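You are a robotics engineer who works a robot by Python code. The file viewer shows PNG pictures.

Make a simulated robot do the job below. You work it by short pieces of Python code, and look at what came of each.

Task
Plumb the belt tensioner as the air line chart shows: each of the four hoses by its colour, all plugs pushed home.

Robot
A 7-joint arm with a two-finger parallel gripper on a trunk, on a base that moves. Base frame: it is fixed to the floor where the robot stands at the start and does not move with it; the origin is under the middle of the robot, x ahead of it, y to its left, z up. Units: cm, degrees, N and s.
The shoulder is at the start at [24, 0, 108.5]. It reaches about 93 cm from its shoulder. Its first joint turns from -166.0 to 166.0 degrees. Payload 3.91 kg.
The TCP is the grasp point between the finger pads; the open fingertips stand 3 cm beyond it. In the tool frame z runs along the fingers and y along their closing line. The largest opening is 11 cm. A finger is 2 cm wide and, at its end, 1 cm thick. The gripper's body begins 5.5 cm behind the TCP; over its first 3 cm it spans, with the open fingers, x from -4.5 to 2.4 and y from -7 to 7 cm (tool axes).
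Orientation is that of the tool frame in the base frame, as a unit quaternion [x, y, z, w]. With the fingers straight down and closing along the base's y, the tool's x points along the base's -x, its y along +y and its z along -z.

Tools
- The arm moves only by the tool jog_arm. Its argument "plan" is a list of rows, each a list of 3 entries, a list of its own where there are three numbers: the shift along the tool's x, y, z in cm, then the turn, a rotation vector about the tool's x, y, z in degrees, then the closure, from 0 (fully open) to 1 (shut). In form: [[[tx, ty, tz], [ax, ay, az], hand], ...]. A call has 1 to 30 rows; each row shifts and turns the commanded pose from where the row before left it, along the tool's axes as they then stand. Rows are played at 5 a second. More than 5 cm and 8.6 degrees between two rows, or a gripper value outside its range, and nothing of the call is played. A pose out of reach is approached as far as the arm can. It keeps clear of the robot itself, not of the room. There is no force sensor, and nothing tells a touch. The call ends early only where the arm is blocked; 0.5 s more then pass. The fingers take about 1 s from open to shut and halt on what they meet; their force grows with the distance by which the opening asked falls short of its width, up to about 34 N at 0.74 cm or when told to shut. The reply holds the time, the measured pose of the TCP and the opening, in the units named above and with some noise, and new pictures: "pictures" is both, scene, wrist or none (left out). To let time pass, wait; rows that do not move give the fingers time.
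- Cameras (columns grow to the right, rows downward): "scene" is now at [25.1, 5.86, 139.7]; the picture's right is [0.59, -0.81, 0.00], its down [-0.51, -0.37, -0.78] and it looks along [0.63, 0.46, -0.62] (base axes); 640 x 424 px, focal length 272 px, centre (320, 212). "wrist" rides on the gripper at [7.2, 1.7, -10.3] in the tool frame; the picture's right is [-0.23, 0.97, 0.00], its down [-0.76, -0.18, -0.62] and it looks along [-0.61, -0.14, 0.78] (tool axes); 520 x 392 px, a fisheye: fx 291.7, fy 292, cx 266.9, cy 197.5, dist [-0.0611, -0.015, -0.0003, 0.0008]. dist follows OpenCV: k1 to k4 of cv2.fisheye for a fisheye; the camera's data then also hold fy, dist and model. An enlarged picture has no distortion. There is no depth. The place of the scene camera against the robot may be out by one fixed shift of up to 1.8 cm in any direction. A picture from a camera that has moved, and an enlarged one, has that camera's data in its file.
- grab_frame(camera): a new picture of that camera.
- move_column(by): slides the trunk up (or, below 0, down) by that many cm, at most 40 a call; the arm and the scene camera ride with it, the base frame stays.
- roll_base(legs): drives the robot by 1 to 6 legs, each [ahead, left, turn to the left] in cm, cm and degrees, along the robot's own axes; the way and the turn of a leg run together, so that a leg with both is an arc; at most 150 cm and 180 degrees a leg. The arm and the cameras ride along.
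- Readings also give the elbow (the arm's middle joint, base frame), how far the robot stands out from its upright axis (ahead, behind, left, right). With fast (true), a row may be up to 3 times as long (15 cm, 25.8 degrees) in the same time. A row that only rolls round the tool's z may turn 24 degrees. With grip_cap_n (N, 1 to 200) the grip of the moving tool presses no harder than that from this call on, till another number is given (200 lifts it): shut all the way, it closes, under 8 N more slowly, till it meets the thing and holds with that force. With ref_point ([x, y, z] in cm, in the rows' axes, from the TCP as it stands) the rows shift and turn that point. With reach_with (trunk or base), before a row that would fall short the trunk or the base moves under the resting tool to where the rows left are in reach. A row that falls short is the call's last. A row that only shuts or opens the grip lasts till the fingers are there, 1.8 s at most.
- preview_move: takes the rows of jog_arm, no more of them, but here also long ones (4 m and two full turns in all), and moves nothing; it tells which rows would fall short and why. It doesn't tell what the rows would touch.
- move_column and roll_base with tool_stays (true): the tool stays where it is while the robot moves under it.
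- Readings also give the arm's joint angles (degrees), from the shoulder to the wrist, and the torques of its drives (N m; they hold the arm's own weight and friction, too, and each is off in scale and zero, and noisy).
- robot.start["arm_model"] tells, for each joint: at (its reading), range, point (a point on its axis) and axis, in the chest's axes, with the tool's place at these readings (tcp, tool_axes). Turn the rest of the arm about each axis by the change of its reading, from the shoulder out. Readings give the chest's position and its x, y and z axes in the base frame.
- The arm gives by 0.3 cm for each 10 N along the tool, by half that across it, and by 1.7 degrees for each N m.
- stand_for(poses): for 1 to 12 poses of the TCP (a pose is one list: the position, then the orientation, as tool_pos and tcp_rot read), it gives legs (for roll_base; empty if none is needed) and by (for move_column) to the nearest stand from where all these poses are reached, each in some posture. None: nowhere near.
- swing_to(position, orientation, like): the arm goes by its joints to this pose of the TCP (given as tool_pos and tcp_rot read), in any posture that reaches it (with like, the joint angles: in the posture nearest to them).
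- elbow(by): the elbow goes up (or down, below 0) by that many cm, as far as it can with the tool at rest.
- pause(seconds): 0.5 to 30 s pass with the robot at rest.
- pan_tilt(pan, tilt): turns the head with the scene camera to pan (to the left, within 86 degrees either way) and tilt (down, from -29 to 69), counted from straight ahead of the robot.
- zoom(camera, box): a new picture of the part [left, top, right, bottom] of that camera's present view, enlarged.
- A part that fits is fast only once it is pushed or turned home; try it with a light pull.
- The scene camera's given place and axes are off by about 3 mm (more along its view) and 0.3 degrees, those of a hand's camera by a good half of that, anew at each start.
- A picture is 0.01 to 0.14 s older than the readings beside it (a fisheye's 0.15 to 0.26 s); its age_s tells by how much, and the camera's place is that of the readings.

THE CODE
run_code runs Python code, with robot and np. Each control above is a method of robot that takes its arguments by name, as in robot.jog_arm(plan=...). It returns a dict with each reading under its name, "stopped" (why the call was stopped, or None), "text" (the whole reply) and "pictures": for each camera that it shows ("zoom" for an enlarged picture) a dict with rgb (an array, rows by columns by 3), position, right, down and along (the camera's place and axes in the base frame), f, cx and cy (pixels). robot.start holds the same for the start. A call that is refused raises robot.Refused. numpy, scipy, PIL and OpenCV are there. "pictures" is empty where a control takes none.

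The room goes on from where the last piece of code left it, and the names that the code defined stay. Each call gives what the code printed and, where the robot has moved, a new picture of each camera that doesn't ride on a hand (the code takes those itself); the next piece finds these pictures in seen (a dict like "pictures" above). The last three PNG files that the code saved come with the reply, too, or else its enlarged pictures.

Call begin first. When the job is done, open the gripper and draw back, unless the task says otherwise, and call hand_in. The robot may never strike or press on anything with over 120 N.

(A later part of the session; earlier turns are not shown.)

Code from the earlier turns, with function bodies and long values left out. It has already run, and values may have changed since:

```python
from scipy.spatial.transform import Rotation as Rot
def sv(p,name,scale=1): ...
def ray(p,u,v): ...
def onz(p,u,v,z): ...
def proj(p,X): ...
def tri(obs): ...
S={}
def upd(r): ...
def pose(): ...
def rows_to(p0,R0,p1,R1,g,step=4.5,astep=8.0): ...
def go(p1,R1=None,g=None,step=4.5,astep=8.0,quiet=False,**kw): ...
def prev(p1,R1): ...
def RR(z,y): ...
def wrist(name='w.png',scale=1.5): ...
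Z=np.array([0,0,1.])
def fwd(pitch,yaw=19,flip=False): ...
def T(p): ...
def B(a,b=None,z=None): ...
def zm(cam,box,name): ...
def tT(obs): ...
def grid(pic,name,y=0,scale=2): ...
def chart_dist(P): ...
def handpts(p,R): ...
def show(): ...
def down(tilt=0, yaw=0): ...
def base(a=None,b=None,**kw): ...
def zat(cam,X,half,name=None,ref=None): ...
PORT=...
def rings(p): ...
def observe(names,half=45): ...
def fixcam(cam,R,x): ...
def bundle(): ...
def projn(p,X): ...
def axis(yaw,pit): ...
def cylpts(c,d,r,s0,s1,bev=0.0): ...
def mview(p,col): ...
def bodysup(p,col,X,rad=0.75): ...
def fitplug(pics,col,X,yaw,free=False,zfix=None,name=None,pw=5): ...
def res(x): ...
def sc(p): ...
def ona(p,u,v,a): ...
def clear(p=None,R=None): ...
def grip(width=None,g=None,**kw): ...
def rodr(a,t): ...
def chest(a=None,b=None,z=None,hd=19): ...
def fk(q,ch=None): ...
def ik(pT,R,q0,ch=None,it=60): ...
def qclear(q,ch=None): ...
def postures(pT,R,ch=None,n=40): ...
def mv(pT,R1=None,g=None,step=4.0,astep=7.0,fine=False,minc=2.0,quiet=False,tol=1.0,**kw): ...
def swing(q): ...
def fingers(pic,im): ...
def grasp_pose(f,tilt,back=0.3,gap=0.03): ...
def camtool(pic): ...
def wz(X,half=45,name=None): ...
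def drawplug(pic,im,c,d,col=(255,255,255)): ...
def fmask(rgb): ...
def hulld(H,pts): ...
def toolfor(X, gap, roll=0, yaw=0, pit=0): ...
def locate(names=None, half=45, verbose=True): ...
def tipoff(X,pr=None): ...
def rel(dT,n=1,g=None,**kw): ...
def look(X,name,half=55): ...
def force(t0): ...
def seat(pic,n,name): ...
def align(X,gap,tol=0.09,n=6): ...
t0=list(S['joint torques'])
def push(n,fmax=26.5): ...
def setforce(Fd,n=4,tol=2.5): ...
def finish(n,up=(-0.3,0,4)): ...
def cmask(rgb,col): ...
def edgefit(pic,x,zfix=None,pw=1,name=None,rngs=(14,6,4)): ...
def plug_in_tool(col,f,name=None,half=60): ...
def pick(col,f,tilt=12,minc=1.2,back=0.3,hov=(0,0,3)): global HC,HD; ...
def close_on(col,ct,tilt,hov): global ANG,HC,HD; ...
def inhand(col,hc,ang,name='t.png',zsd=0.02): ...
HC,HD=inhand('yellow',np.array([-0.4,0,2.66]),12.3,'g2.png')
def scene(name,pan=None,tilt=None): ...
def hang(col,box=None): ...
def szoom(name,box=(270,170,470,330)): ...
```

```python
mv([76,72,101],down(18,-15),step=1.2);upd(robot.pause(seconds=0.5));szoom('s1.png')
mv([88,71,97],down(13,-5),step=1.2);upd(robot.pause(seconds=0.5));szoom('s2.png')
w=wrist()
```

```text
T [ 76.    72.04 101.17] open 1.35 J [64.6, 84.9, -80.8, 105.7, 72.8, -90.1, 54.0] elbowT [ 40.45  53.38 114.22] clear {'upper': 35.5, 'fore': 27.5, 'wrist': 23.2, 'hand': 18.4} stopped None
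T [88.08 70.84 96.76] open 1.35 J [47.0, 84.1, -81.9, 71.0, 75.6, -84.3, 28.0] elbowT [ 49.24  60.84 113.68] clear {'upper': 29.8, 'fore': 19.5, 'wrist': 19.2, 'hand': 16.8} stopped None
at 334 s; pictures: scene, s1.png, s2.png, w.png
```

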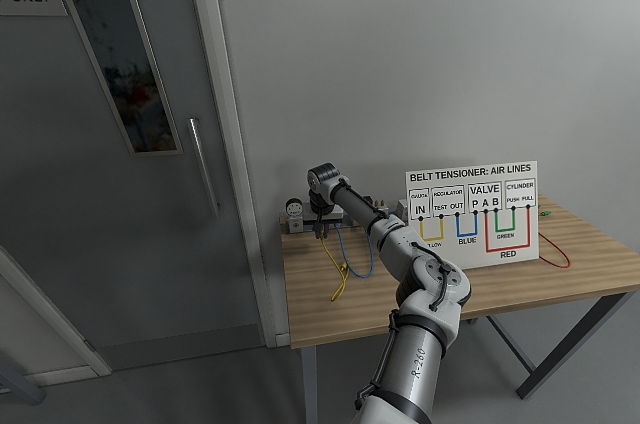

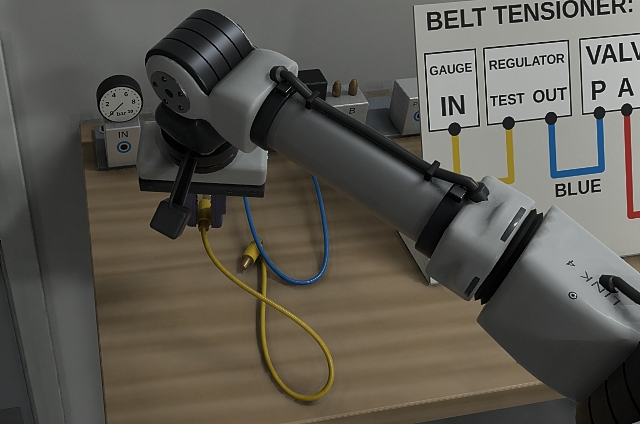

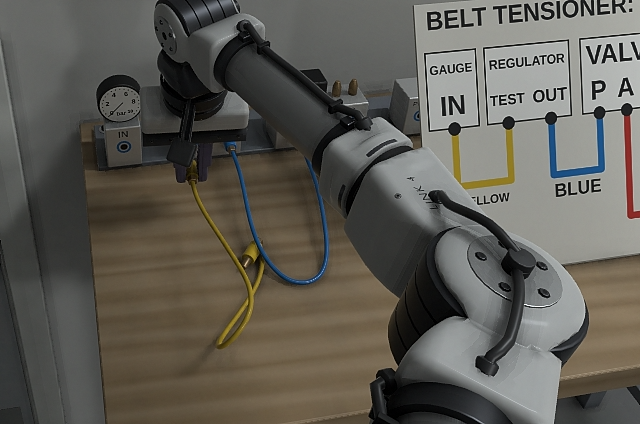

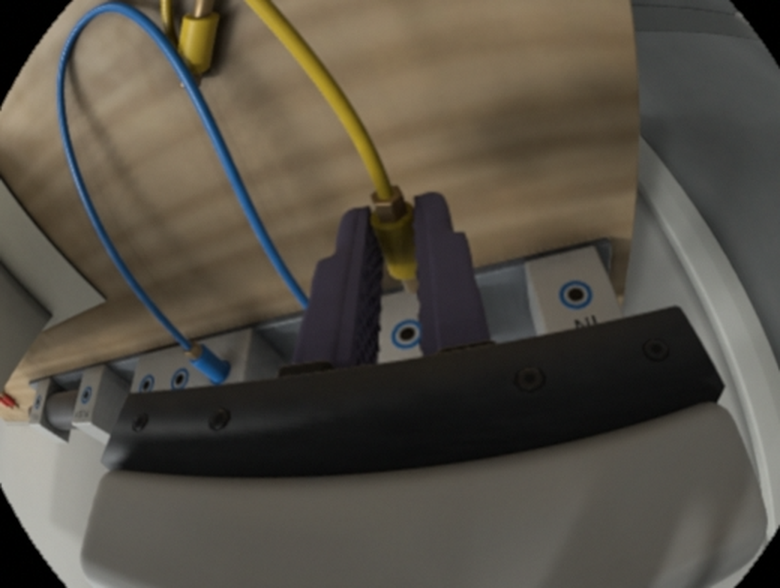

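```python
mv([88,77.8,96],down(13,0),step=1.5)
base(14,88,tool_stays=True)
upd(robot.elbow(by=8))
HC,HD=inhand('yellow',HC,12.3,'g2.png')
tp,tR=toolfor(PORT['IN'],2.0,pit=1.5);mv(tp,tR,step=2)
def prealign(n,col):
    global HC,HD,t0
    upd(robot.pause(seconds=0.5));HC,HD=inhand(col,HC,ANG,'g2.png')
    X=PORT[n]
    for i in range(7):
        t=tipoff(X,locate(verbose=(i==0)));e=np.array([-0.4,0,0])-t
        if np.hypot(e[1],e[2])<0.11 and abs(e[0])<0.3:break
        rel(e*(0.65 if i>0 else 0.95))
    t0=list(S['joint torques']);look(X,'k1.png')
prealign('IN','yellow');szoom('s1.png',(270,200,470,400))
```

```text
T [87.73 77.89 96.02] open 1.35 J [43.2, 83.6, -82.7, 74.9, 75.5, -84.0, 30.9] elbowT [ 50.59  62.66 112.98] clear {'upper': 29.1, 'fore': 24.4, 'wrist': 26.0, 'hand': 23.5} stopped None
base [13.81 87.7   0.  ] 18.9
T [87.89 78.04 96.09] open 1.35 J [67.7, 81.4, -85.1, 111.0, 75.1, -87.8, 42.0] elbowT [ 54.56  56.38 111.3 ] clear {'upper': 22.8, 'fore': 20.9, 'wrist': 26.1, 'hand': 23.6} stopped None
in hand [-0.33 -0.16  2.66] score 0.93
T [92.4  78.12 94.46] open 1.35 J [62.5, 91.6, -94.1, 102.3, 81.6, -75.0, 41.5] elbowT [ 57.49  57.8  117.06] clear {'upper': 23.5, 'fore': 20.3, 'wrist': 26.2, 'hand': 24.3} stopped None
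in hand [-0.61 -0.22  2.66] score 0.96
rings ['TEST', 'B'] shift [-0.04  0.02 -0.12] rot [-0.07  0.03  0.11] rms 0.002
tip - port [-1.81  0.05 -0.  ] axis [ 1.   -0.    0.03] read [92.4  78.12 94.45]
tip - port [-0.42 -0.12  0.28] axis [ 1.   -0.    0.03] read [93.8  78.01 94.64]
tip - port [-0.46 -0.08 -0.01] axis [ 1.   -0.    0.03] read [93.79 78.03 94.42]
tip - port [-0.46 -0.08 -0.01] axis [ 1.   -0.    0.03] read [93.79 78.03 94.42]
torq [0.74, 18.89, 10.83, 2.21, -0.2, 0.28, 0.09] open 1.35
at 346 s; pictures: scene, g2.png, k1.png, s1.png
```

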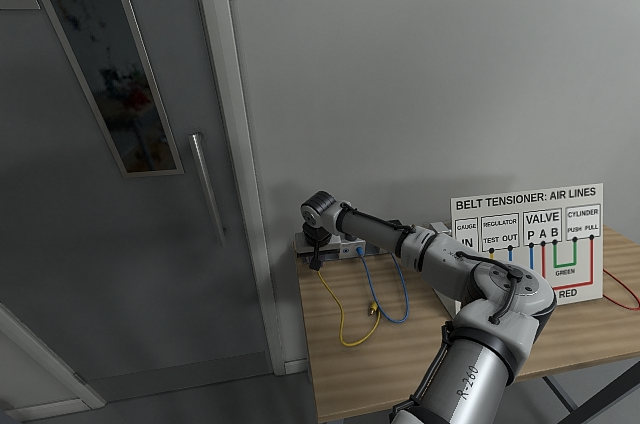

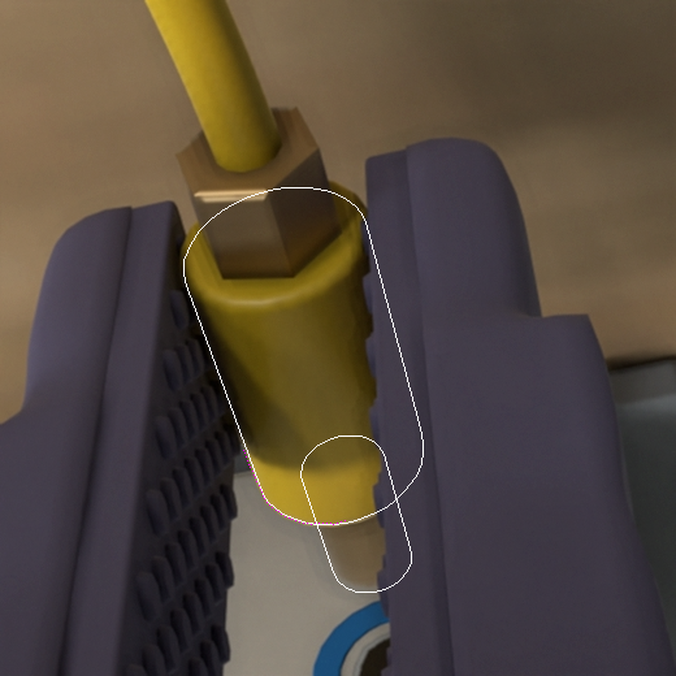

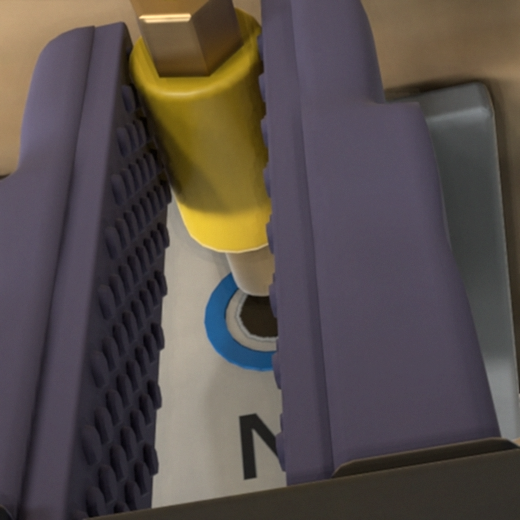

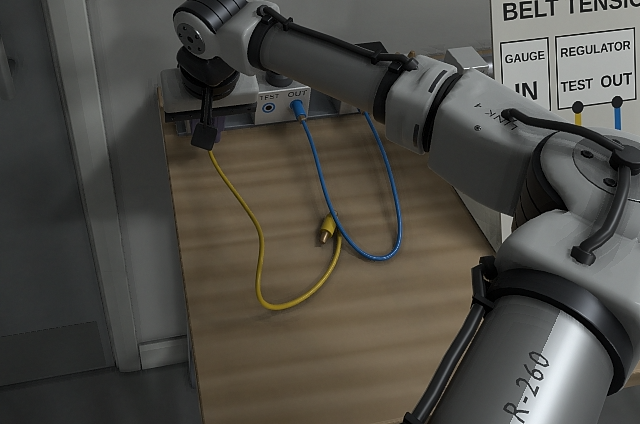

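```python
push('IN');szoom('s1.png',(280,190,400,270))
```

```text
0 tip [-0.01 -0.1  -0.01] F [-0.39  0.12  0.52] 1.35
1 tip [ 0.43 -0.01  0.03] F [-0.64  0.14  0.76] 1.35
2 tip [ 0.69 -0.16 -0.1 ] F [3.42 2.48 0.56] 1.35
3 tip [ 1.12 -0.16 -0.08] F [ 4.83  2.42 -0.32] 1.35
4 tip [ 1.26 -0.2  -0.03] F [10.43  2.57  2.58] 1.35
5 tip [ 1.36 -0.2   0.06] F [15.06  2.57  2.93] 1.35
6 tip [ 1.77 -0.18  0.07] F [13.84  3.69  1.96] 1.35
tip - port [ 1.77 -0.18  0.07] axis [ 1.   -0.01  0.01] read [96.03 77.99 94.47]
torq [-3.18, 21.35, 14.76, 1.0, -1.55, 3.41, -0.11] open 1.35
at 354 s; pictures: scene, k1.png, s1.png
```

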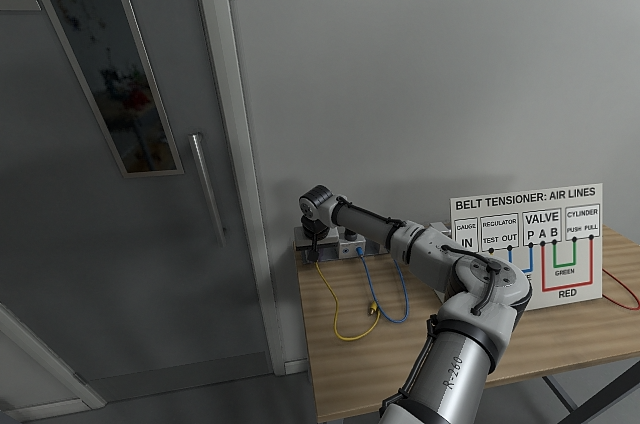

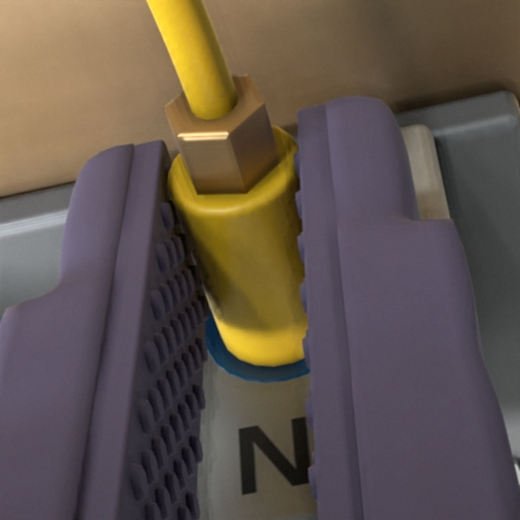

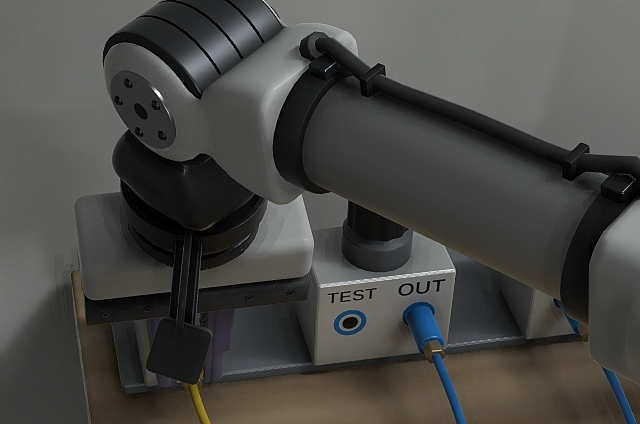

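```python
print(setforce(24));look(PORT['IN'],'k3.png')
k2=finish('IN',(-1.0,0,4))
# camera mount in the tool frame, to take the tool pose from each picture itself
def campose(pic):return np.array(pic['position']),Rot.from_matrix(np.c_[pic['right'],pic['down'],pic['along']])
for i in range(3):
    upd(robot.pause(seconds=0.5));pic=robot.grab_frame(camera='wrist')['pictures']['wrist'];p,R=pose();c,Rc=campose(pic)
    print(R.inv().apply(c-p).round(3).tolist(),np.degrees((R.inv()*Rc).as_rotvec()).round(3).tolist());rel([-0.5,0,0.5])
```

```text
[24.41  1.48  1.63]
tip - port [ 1.77 -0.18  0.06] axis [ 1.   -0.   -0.01] read [96.07 77.98 94.5 ]
torq [-3.02, 22.91, 16.07, -2.1, -3.13, 4.98, -0.05] open 1.35
tip - port [ 1.77 -0.12 -0.15] axis [ 1.   -0.    0.03] read [96.05 78.03 94.25]
torq [0.56, 19.45, 10.59, 3.45, 0.82, -0.41, 0.04] open 1.35
pull [-6.19  1.55  3.3 ]
rest [2.16 2.42 3.25]
opening 2.56
T [95.04 77.91 98.54] open 2.56 J [59.0, 95.4, -91.5, 96.1, 86.8, -77.1, 38.3] elbowT [ 59.38  59.21 119.23] clear {'upper': 23.5, 'fore': 20.6, 'wrist': 26.2, 'hand': 24.2} stopped None
[7.365, 1.728, -10.376] [-27.614, -34.546, 98.745]
[7.321, 1.599, -10.252] [-27.579, -34.42, 98.718]
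[7.248, 1.605, -10.245] [-27.715, -34.52, 98.682]
at 365 s; pictures: scene, k3.png, k1.png, k2.png
```

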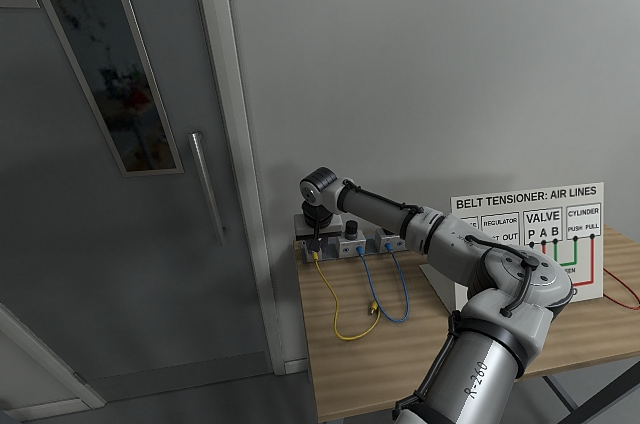

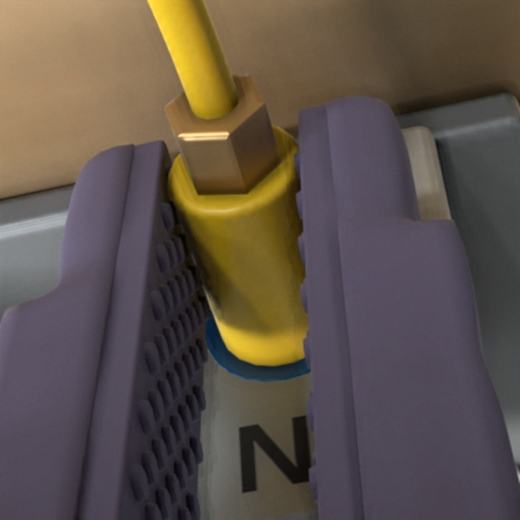

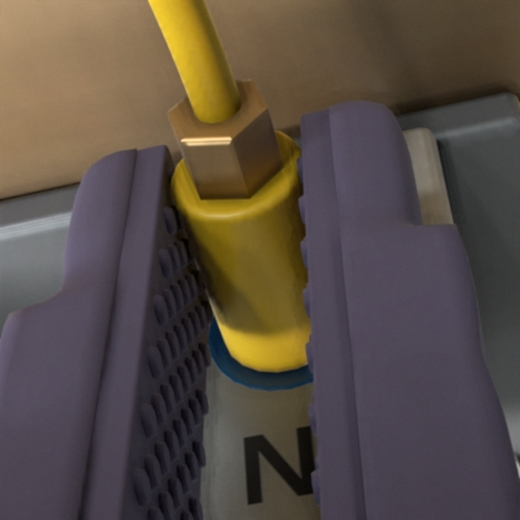

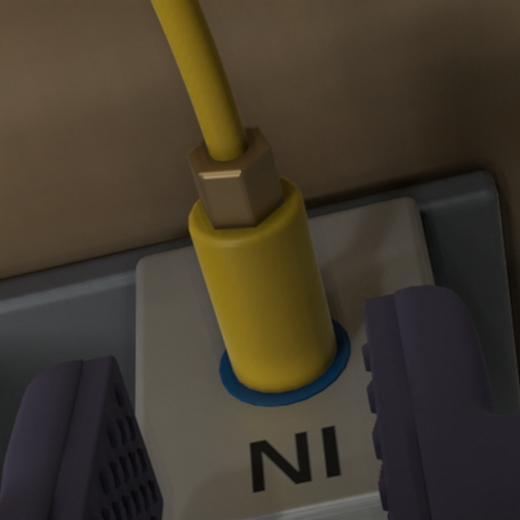

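```python
MP=np.array([7.24,1.68,-10.3]);MR=Rot.from_rotvec(np.radians([-27.63,-34.5,98.72]))
_pose=pose
def pose_from(pic):
    c,Rc=campose(pic);R=Rc*MR.inv();return c-R.apply(MP),R
_cache={}
def pose():
    key=(S.get('time'),tuple(S['tool_pos']))
    if _cache.get('k')!=key:
        _cache['k']=key;_cache['v']=pose_from(robot.grab_frame(camera='wrist')['pictures']['wrist'])
    p,R=_cache['v'];return p.copy(),R
print(pose()[0],_pose()[0])
mv([84,70,100],down(5,0),step=3)
upd(robot.pause(seconds=0.5))
w=wrist();y2=wz([76,67,88.7],100,'y2.png');ss_=szoom('s1.png',(310,270,430,350))
```

```text
[ 63.04 104.09  99.86] [ 62.94 104.13  99.86]
T [ 84.37  70.1  100.02] open 2.56 J [76.3, 97.1, -89.2, 107.9, 94.2, -83.8, 31.6] elbowT [ 49.68  53.95 121.03] clear {'upper': 31.0, 'fore': 19.1, 'wrist': 18.4, 'hand': 15.8} stopped None
at 367 s; pictures: scene, w.png, y2.png, s1.png
```

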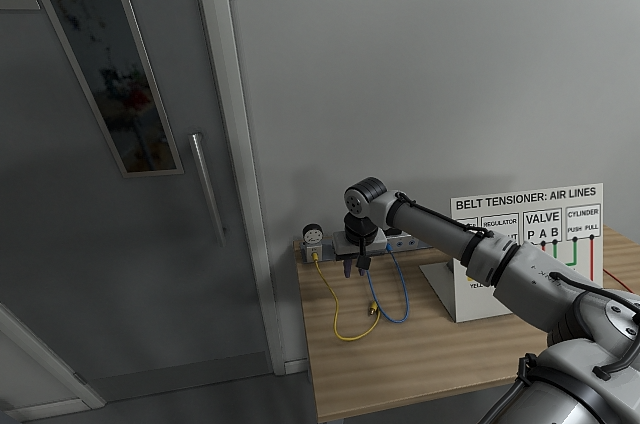

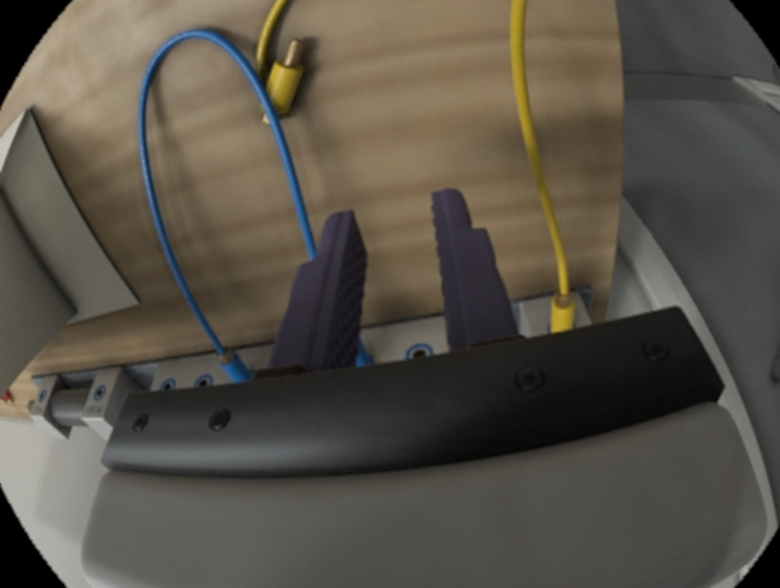

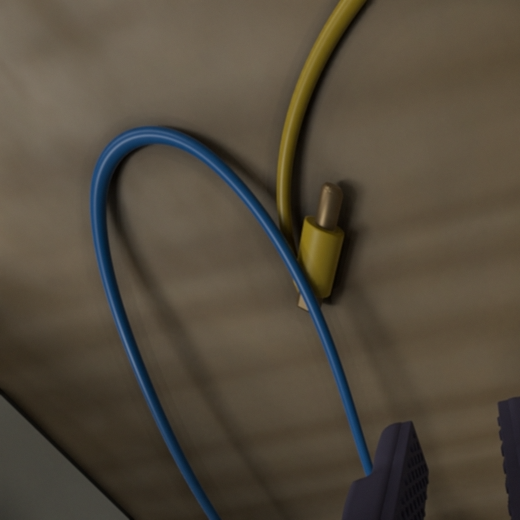

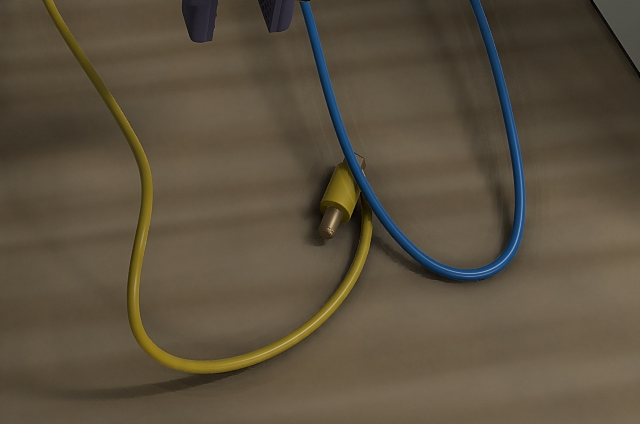

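```python
for uv in ((285,230),(283,190),(293,130),(312,70),(347,10)):print('w',T(onz(y2,*uv,88.27)))
for uv in ((366,220),(358,270),(333,308),(290,343),(240,365),(195,369)):print('s',T(onz(ss_,*uv,88.27)))
print('stem tip',tT([(y2,332,188),(ss_,326,234)]),'body',tT([(y2,319,262),(ss_,343,192)]),'blue apex',tT([(y2,155,133),(ss_,470,275)]))
```

```text
w [79.19 64.46 88.27]
w [77.98 65.01 88.27]
w [76.48 66.18 88.27]
w [75.22 67.48 88.27]
w [74.23 69.1  88.27]
s [78.75 64.7  88.27]
s [76.3  65.98 88.27]
s [74.68 67.74 88.27]
s [73.42 70.15 88.27]
s [72.82 72.6  88.27]
s [72.98 74.57 88.27]
stem tip (array([78.33, 66.82, 88.3 ]), array([0.01, 0.01])) body (array([80.62, 65.15, 87.97]), array([0.01, 0.01])) blue apex (array([75.49, 60.94, 87.57]), array([0.21, 0.21]))
at 367 s; pictures: none, as the robot has not moved
```

```python
grip(2.0)
mv([74.0,69.0,95],down(0,-60),step=3)
upd(robot.pause(seconds=0.5));h1=wz([74,69,88.3],70,'a.png')
mv([74.0,69.0,92.2],down(0,-60),step=1.5,quiet=True);upd(robot.pause(seconds=0.5))
mv([74.0,69.0,91.12],down(0,-60),step=1.0);upd(robot.pause(seconds=0.5))
h2=wz([74,69,88.3],70,'b.png');print(T(pose()[0]))
```

```text
opening 1.98
T [74.05 69.09 94.89] open 1.98 J [88.7, 96.3, -95.0, 122.6, 92.3, -82.1, 93.3] elbowT [ 42.26  52.22 120.13] clear {'upper': 36.7, 'fore': 20.5, 'wrist': 18.4, 'hand': 16.5} stopped None
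T [74.   68.98 91.23] open 1.98 J [87.9, 94.1, -100.4, 122.2, 87.6, -79.0, 94.1] elbowT [ 42.66  52.16 118.57] clear {'upper': 35.6, 'fore': 19.6, 'wrist': 17.8, 'hand': 15.7} stopped None
[73.91 68.95 91.13]
at 374 s; pictures: scene, a.png, b.png
```

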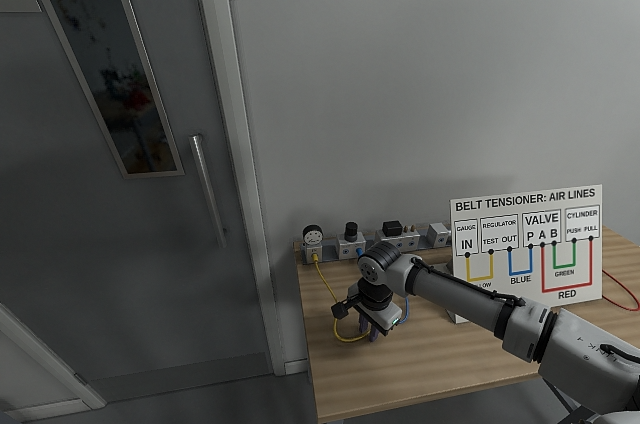

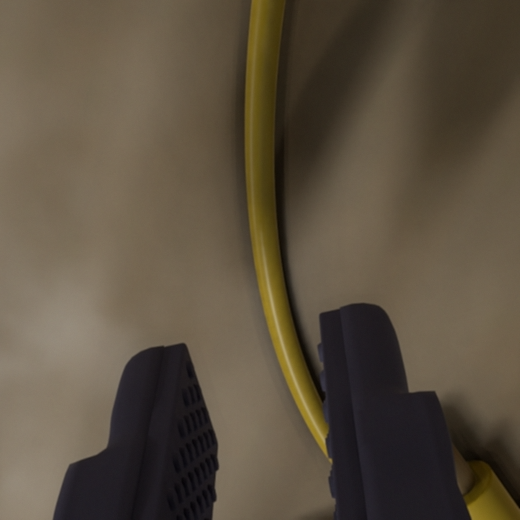

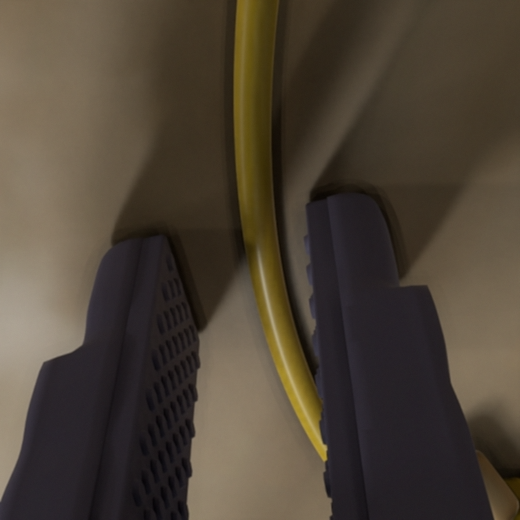

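```python
grip(0.15)
mv([72,71,91.8],down(0,-50),step=1.0,astep=4,quiet=True)
mv([67,72,93],down(0,-25),step=1.0,astep=4);upd(robot.pause(seconds=0.5))
w=wrist();szoom('s1.png',(300,260,450,380))
```

```text
opening 0.42
T [66.88 71.92 92.94] open 0.42 J [96.1, 96.9, -98.4, 136.2, 88.8, -79.3, 64.8] elbowT [ 37.57  52.18 120.04] clear {'upper': 40.7, 'fore': 25.7, 'wrist': 23.0, 'hand': 18.7} stopped None
at 379 s; pictures: scene, w.png, s1.png
```

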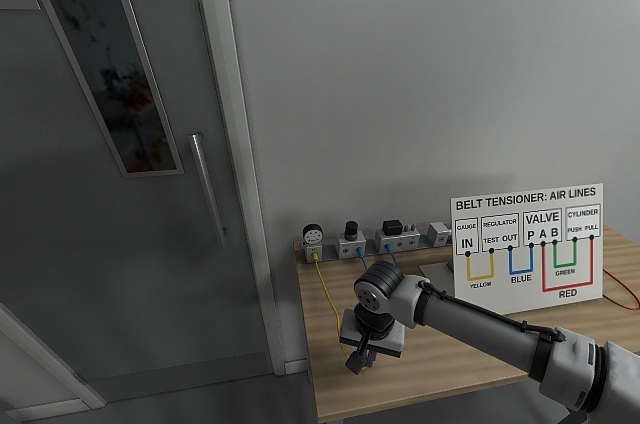

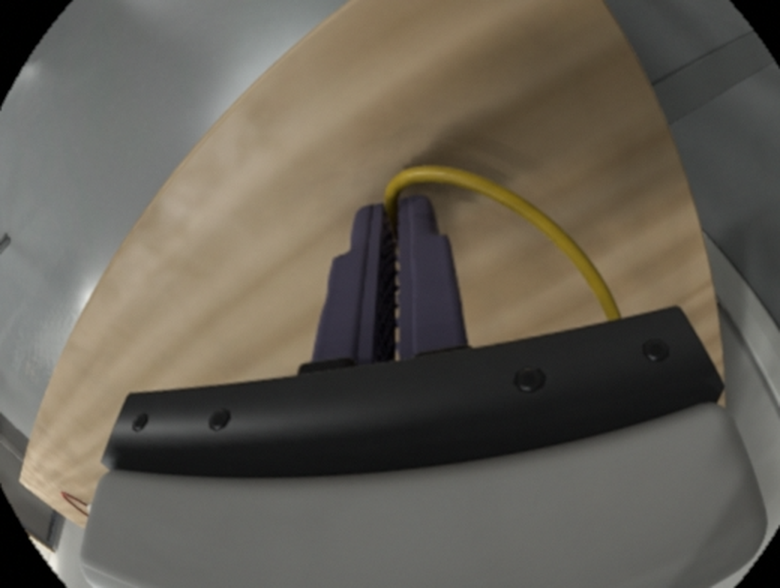

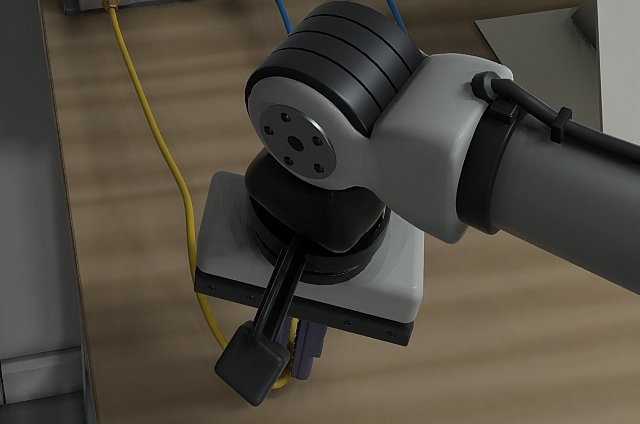

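```python
mv([76,73,103],down(0,-25),step=1.5);upd(robot.pause(seconds=1.0))
w=wrist();szoom('s1.png',(290,220,440,340))
```

```text
T [ 76.07  73.22 102.88] open 0.42 J [83.1, 102.3, -86.1, 121.3, 102.4, -86.7, 63.0] elbowT [ 45.51  53.6  124.39] clear {'upper': 36.1, 'fore': 25.1, 'wrist': 23.1, 'hand': 18.8} stopped None
at 383 s; pictures: scene, w.png, s1.png
```

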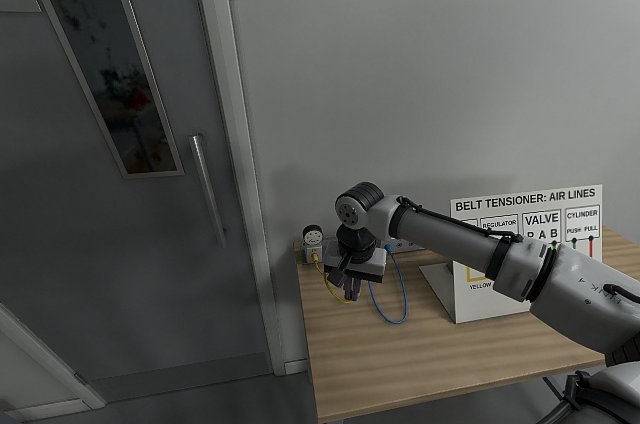

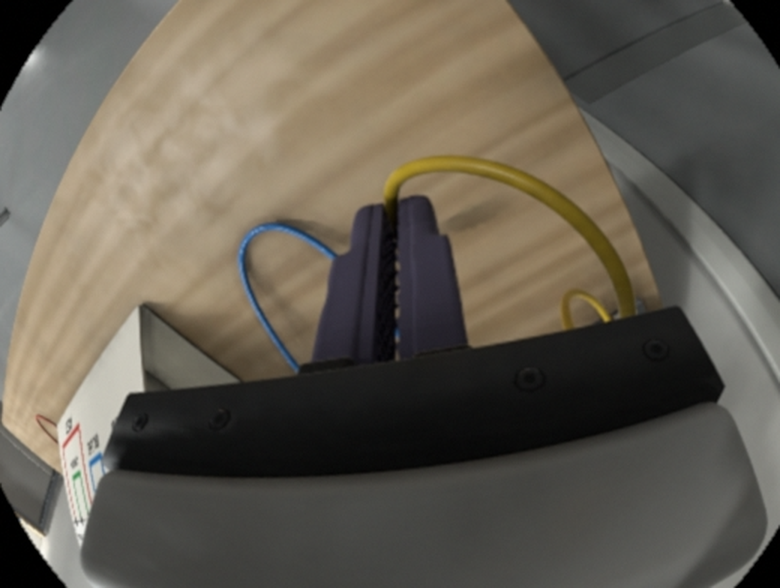

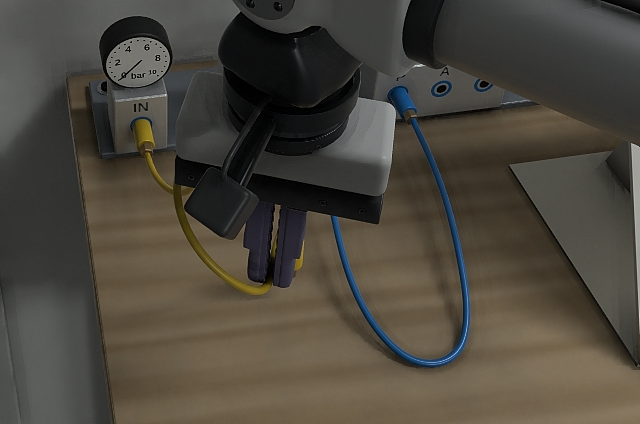

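```python
mv([80,73,102],down(0,-15),step=1.2,quiet=True)
mv([78,73,98],down(0,-15),step=0.8,quiet=True)
mv([70.5,72.5,91.7],down(0,-15),step=0.8)
grip(2.6)
mv([70.5,72.5,99],down(0,-15),step=2,quiet=True)
mv([80,72,100],down(10,-10),step=3);upd(robot.pause(seconds=0.5))
w=wrist();ss_=szoom('s1.png',(290,240,440,360))
```

```text
T [70.7  72.63 91.59] open 0.39 J [89.4, 94.4, -100.3, 130.6, 86.4, -79.6, 55.8] elbowT [ 41.93  52.12 118.91] clear {'upper': 36.4, 'fore': 24.0, 'wrist': 22.2, 'hand': 17.8} stopped None
opening 2.6
T [ 80.21  72.12 100.15] open 2.6 J [82.1, 98.4, -89.1, 120.1, 90.5, -80.0, 48.8] elbowT [ 45.96  53.21 121.91] clear {'upper': 34.5, 'fore': 23.3, 'wrist': 21.1, 'hand': 17.2} stopped None
at 393 s; pictures: scene, w.png, s1.png
```

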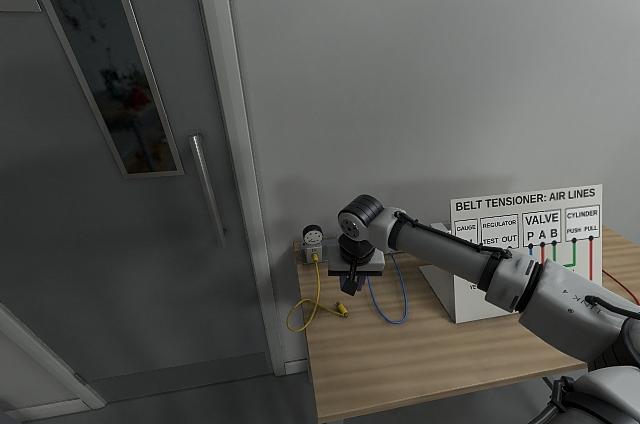

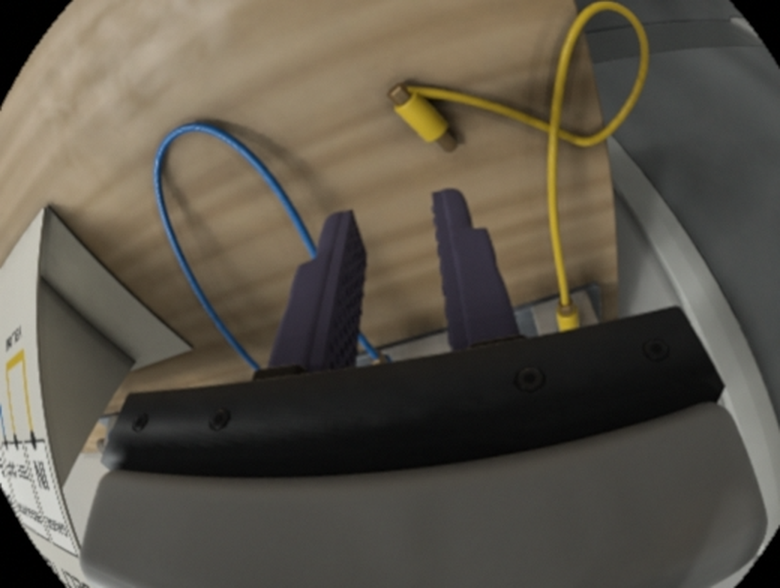

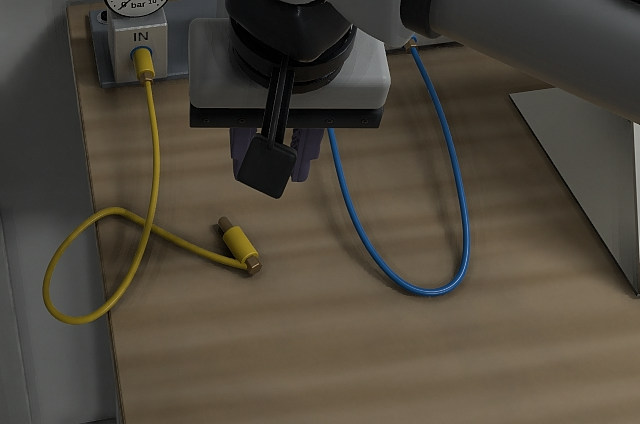

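```python
X=T(onz(ss_,238,243,88.75));print(X)
mv([80,73,97],down(10,20),step=3);upd(robot.pause(seconds=0.5))
y3=wz(X,70,'a.png')
f=fitplug([y3],'yellow',X,25,pw=2,zfix=88.75);f=edgefit(y3,f,zfix=88.75,name='b.png')
c=B(f[:3]);d=axis(f[3],0);l=np.cross(Z,d)
for uv in ((243,267),(215,258),(185,245),(150,228)):
    h_=onz(ss_,*uv,88.3);print(T(h_),'along',round((h_-c)@d,2),'left',round((h_-c)@l,2))
```

```text
[81.05 73.69 88.75]
T [80.13 72.99 96.91] open 2.6 J [82.9, 94.3, -91.8, 120.1, 89.8, -76.4, 17.1] elbowT [ 45.87  52.94 118.98] clear {'upper': 33.1, 'fore': 21.8, 'wrist': 20.9, 'hand': 17.9} stopped None
yellow fit [80.77 73.43 88.76 18.71  3.43] rms 0.165
edge fit [80.83 73.44 88.64 18.03  0.39] med 0.0
[79.39 73.71 88.3 ] along -1.28 left 0.7
[80.44 75.5  88.3 ] along 0.27 left 2.08
[81.86 77.4  88.3 ] along 2.21 left 3.45
[83.72 79.66 88.3 ] along 4.68 left 5.01
at 395 s; pictures: scene, a.png, b.png
```

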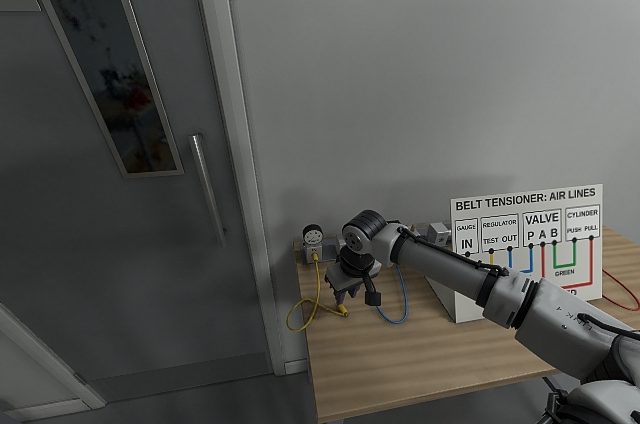

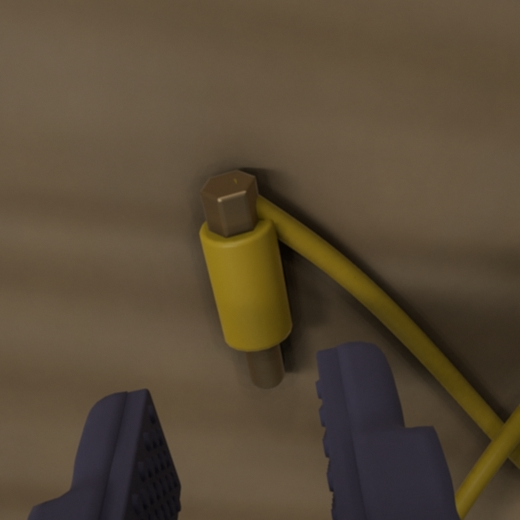

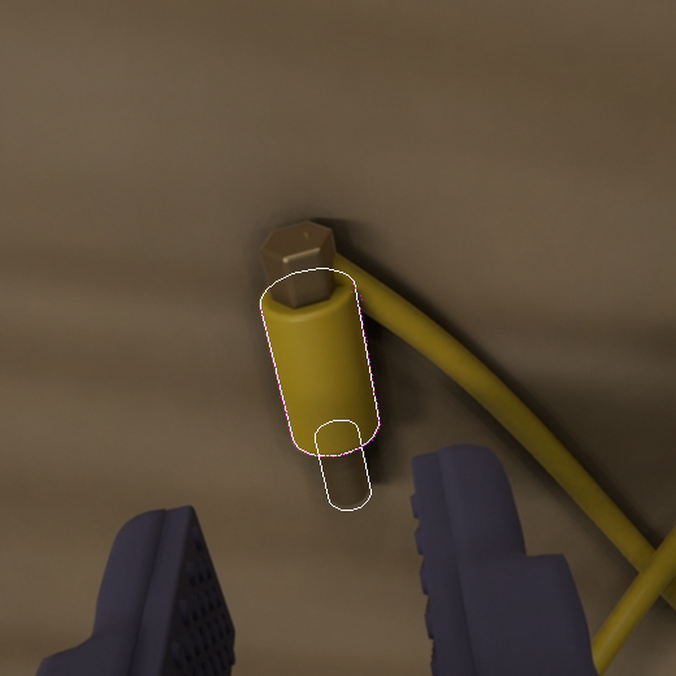

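```python
grip(2.1)
gp,gR,e=grasp_pose(np.r_[f[:2],88.75,f[3:]],5,back=-1.55)
mv(gp+[0,0,2],gR,step=2,quiet=True)
f,ct,dt=plug_in_tool('yellow',f)
gp,gR,e=grasp_pose(np.r_[f[:2],88.75,f[3:]],5,back=-1.55)
mv(gp+[0,0,0.05],gR,step=0.8);upd(robot.pause(seconds=0.5));wz(f[:3],60,'a.png')
grip(g=1.0)
mv([87,70.5,91.6],down(5,-30),step=0.8,astep=5);upd(robot.pause(seconds=0.5))
wz(T(pose()[0])-[1,0,3],90,'b.png');szoom('s1.png',(290,240,440,360))
```

```text
opening 2.08
yellow fit [81.03 73.48 88.76 17.72  2.24] rms 0.16
edge fit [81.08 73.48 88.68 18.16  1.03] med 0.001
   in tool [ 1.86 -0.15  4.24] yaw -0.0 ang 4.1
T [82.22 73.92 91.43] open 2.14 J [75.6, 92.2, -98.1, 113.6, 87.1, -76.6, 20.1] elbowT [ 50.34  54.23 117.05] clear {'upper': 28.5, 'fore': 19.9, 'wrist': 21.6, 'hand': 18.8} stopped None
opening 1.36
T [87.15 70.54 91.42] open 1.36 J [69.8, 93.6, -97.9, 102.2, 87.5, -79.5, 62.8] elbowT [ 53.7   55.24 117.02] clear {'upper': 25.9, 'fore': 16.9, 'wrist': 19.3, 'hand': 16.1} stopped None
at 404 s; pictures: scene, a.png, b.png, s1.png
```

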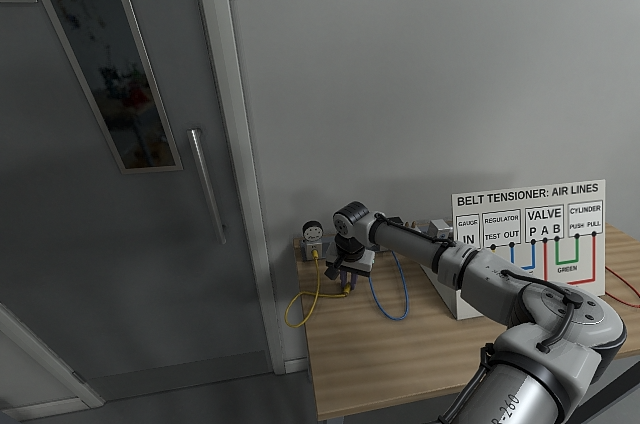

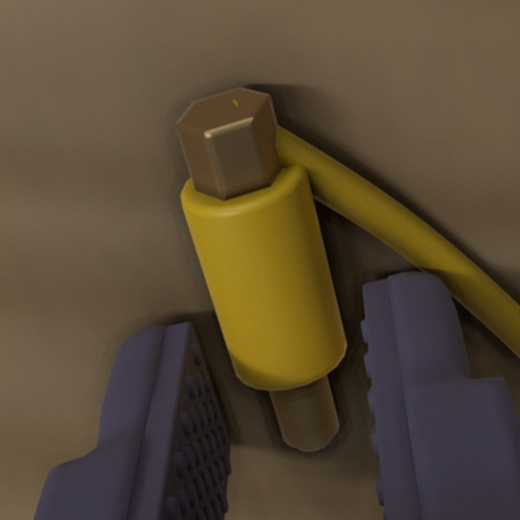

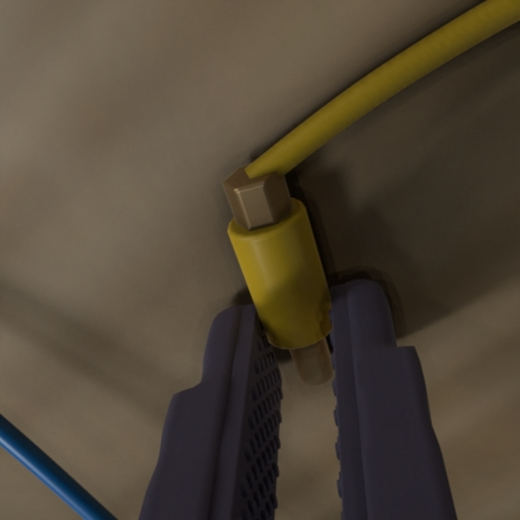

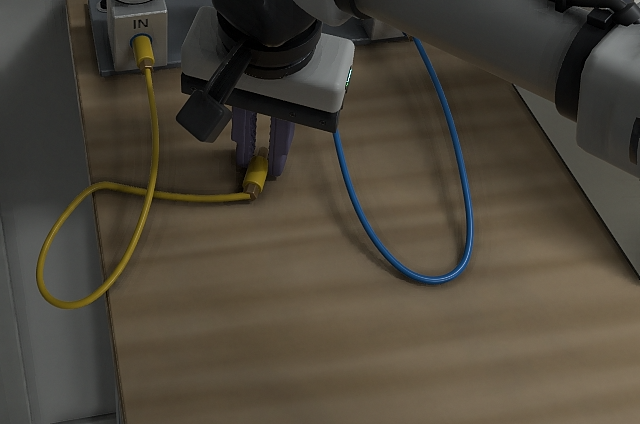

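```python
p,R=pose();X=T(p+R.apply([1.55,0,2.45]));X[2]=88.75
grip(2.6);rel([0,0,2.5]);
def plug_in_tool(col,f,name=None,half=60,usemask=True):
    upd(robot.pause(seconds=0.5));pic=wz(f[:3],half)
    if usemask:f=fitplug([pic],col,f[:3],f[3],pw=2,zfix=88.75)
    f=edgefit(pic,np.r_[f[:4],0],zfix=88.75,name=name,rngs=(20,12,6,4));p,R=pose()
    ct=R.inv().apply(B(f[:3])-p);dt=R.inv().apply(axis(f[3],f[4]));print('   in tool',ct,'yaw',round(np.degrees(np.arcsin(dt[1])),1),'ang',round(np.degrees(np.arctan2(dt[2],-dt[0])),1))
    return f,ct,dt
f,ct,dt=plug_in_tool('yellow',np.r_[X,-30,0],'a.png')
```

```text
opening 2.58
yellow fit [ 86.08  71.63  88.75 -28.03   0.22] rms 0.01
edge fit [ 86.14  71.56  88.55 -28.35   1.14] med 0.0
   in tool [1.89 0.55 5.01] yaw 1.8 ang 3.9
at 406 s; pictures: scene, a.png
```

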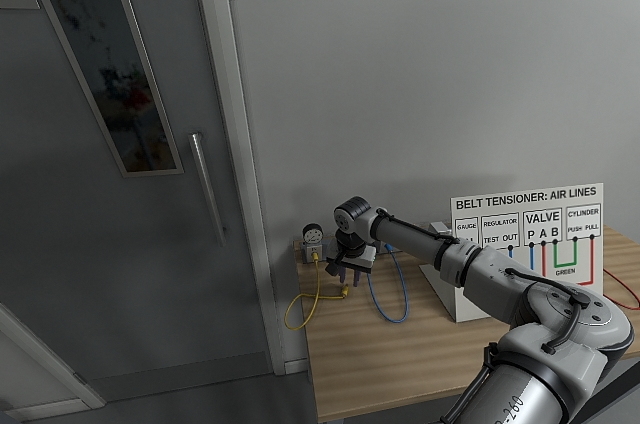

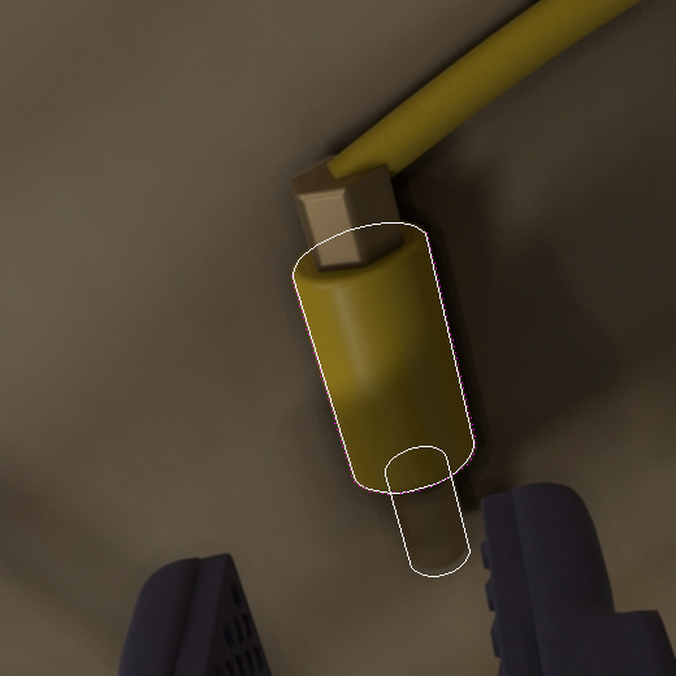

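```python
pick('yellow',f)
tp,tR=toolfor(PORT['TEST'],2.0,pit=0.5);mv(tp+[-1,0,0.5],tR,step=2,quiet=True);mv(tp,tR,step=2)
prealign('TEST','yellow')
```

```text
yellow fit [ 86.08  71.47  88.75 -28.12   1.58] rms 0.012
edge fit [ 86.1   71.45  88.71 -28.44   0.01] med 0.0
   in tool [0.37 0.   5.43] yaw -0.0 ang 12.1
yellow fit [ 86.06  71.53  88.75 -28.32   1.15] rms 0.007
edge fit [ 86.08  71.53  88.75 -28.61  -0.43] med 0.0
   in tool [ 0.09 -0.01  4.04] yaw -0.1 ang 12.5
T [85.26 72.1  91.2 ] open 2.57 J [72.8, 93.1, -100.0, 111.7, 78.0, -75.3, 69.5] elbowT [ 51.84  54.8  117.68] clear {'upper': 27.7, 'fore': 19.8, 'wrist': 21.3, 'hand': 17.6} stopped None
yellow fit [ 86.02  71.49  88.75 -28.14  -3.05] rms 0.012
edge fit [ 86.02  71.52  88.73 -28.57  -0.54] med 0.001
   in tool [-0.46 -0.06  2.65] yaw -0.1 ang 12.0
opening 1.37
in hand [-0.49 -0.03  2.63] score 0.96
open 1.37
T [92.43 68.46 94.44] open 1.37 J [69.0, 91.9, -95.2, 95.5, 85.6, -72.9, 27.4] elbowT [ 53.91  55.44 117.46] clear {'upper': 26.0, 'fore': 14.9, 'wrist': 16.5, 'hand': 15.1} stopped None
in hand [-0.47 -0.04  2.63] score 0.92
rings ['A', 'B', 'PUSH'] shift [-0.06  0.06 -0.04] rot [-0.2   0.01 -0.13] rms 0.012
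tip - port [-2.13  0.06 -0.03] axis [ 1.   -0.    0.01] read [92.38 68.46 94.45]
tip - port [-0.51 -0.16 -0.1 ] axis [1.   0.   0.01] read [93.97 68.39 94.3 ]
tip - port [-0.36 -0.09  0.04] axis [1.   0.   0.01] read [94.09 68.48 94.37]
tip - port [-0.36 -0.09  0.04] axis [1.   0.   0.01] read [94.08 68.48 94.37]
torq [0.61, 20.32, 10.72, 2.28, -0.11, 0.24, -0.01] open 1.37
at 418 s; pictures: scene, g1.png, g2.png, k1.png
```

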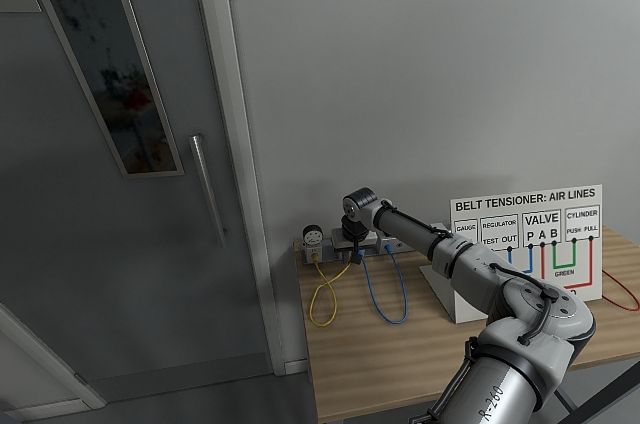

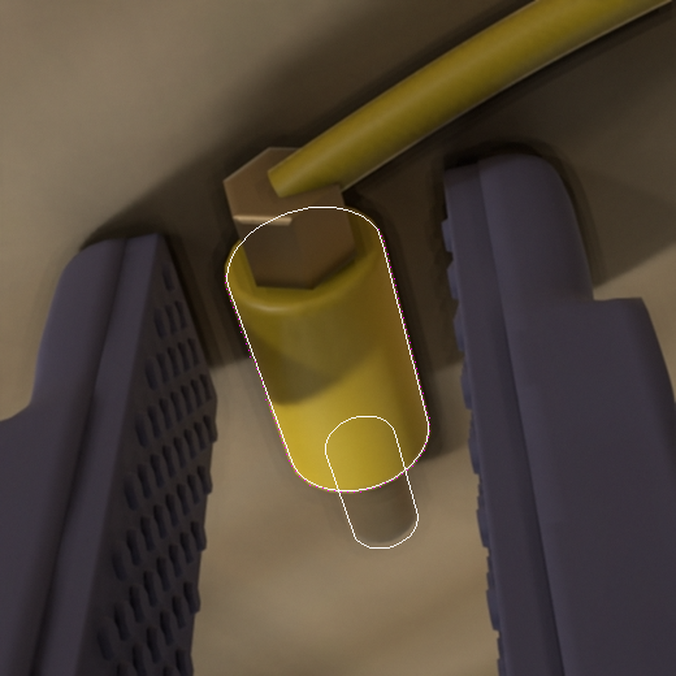

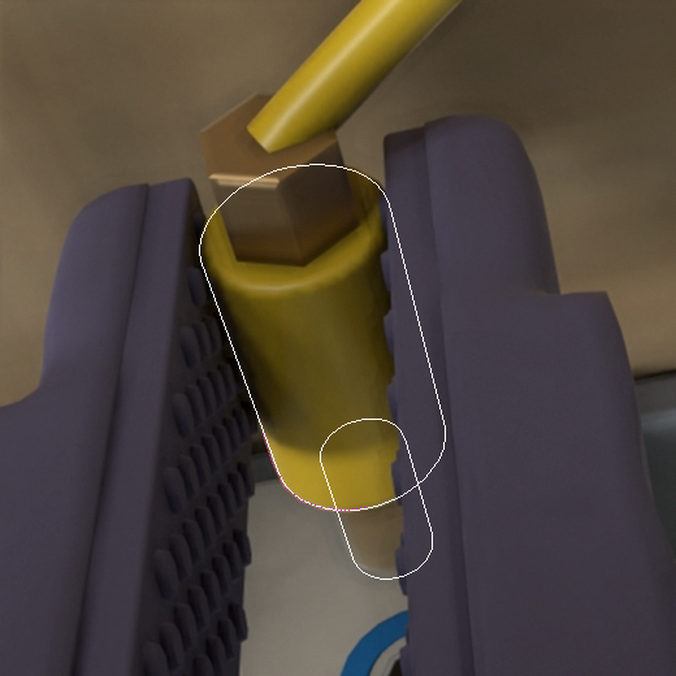

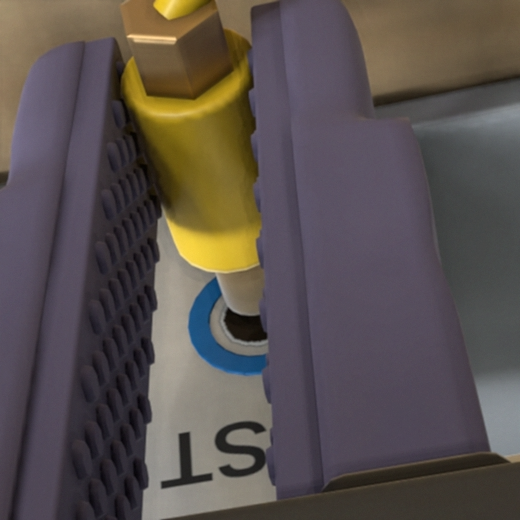

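```python
def push(n,fmax=24):
    X=PORT[n]
    for i in range(12):
        rel([0.45 if i<3 else 0.35,0,0]);p,R=locate(verbose=False);t=T(p+R.apply(HC+2.65*HD))-np.array(X);F=force(t0)
        print(i,'tip',t,'F',F,S['opening'])
        if t[0]<0.35 and F[0]>9: look(X,'k1.png');raise Exception('on the face')
        if F[0]>fmax or t[0]>1.9:break
    look(X,'k3.png');return t,F
t,F=push('TEST')
if t[0]>1.3: k2=finish('TEST',(-1.0,0,4))
```

```text
0 tip [ 0.06 -0.06  0.03] F [-0.43 -0.72  0.51] 1.37
1 tip [ 0.44 -0.13 -0.07] F [2.59 0.04 2.81] 1.37
2 tip [ 0.82 -0.1  -0.02] F [ 4.19 -0.11  3.28] 1.37
3 tip [ 0.96 -0.11 -0.05] F [ 9.05 -0.52  2.85] 1.37
4 tip [ 1.06 -0.07 -0.04] F [15.39 -0.19  1.88] 1.37
5 tip [ 1.5  -0.1  -0.07] F [13.89  0.43  2.64] 1.37
6 tip [ 1.49 -0.08 -0.02] F [22.55  0.68  3.22] 1.37
7 tip [ 1.64 -0.16 -0.13] F [28.05 -0.48  3.4 ] 1.37
tip - port [ 1.64 -0.17 -0.14] axis [ 1.   -0.   -0.02] read [96.17 68.42 94.36]
torq [-5.67, 24.69, 18.26, -0.92, -2.53, 6.39, 0.02] open 1.37
tip - port [ 1.61 -0.11 -0.07] axis [ 1.   -0.    0.01] read [96.19 68.54 94.3 ]
torq [0.33, 20.86, 11.66, 4.51, 1.09, -0.63, -0.01] open 1.37
pull [-7.26  2.76  4.88]
rest [2.95 0.74 4.48]
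opening 2.59
T [95.16 68.57 98.47] open 2.59 J [65.0, 94.5, -92.1, 89.4, 89.0, -76.0, 25.1] elbowT [ 56.37  57.12 119.55] clear {'upper': 25.4, 'fore': 15.1, 'wrist': 16.9, 'hand': 15.3} stopped None
at 433 s; pictures: scene, k3.png, k1.png, k2.png
```

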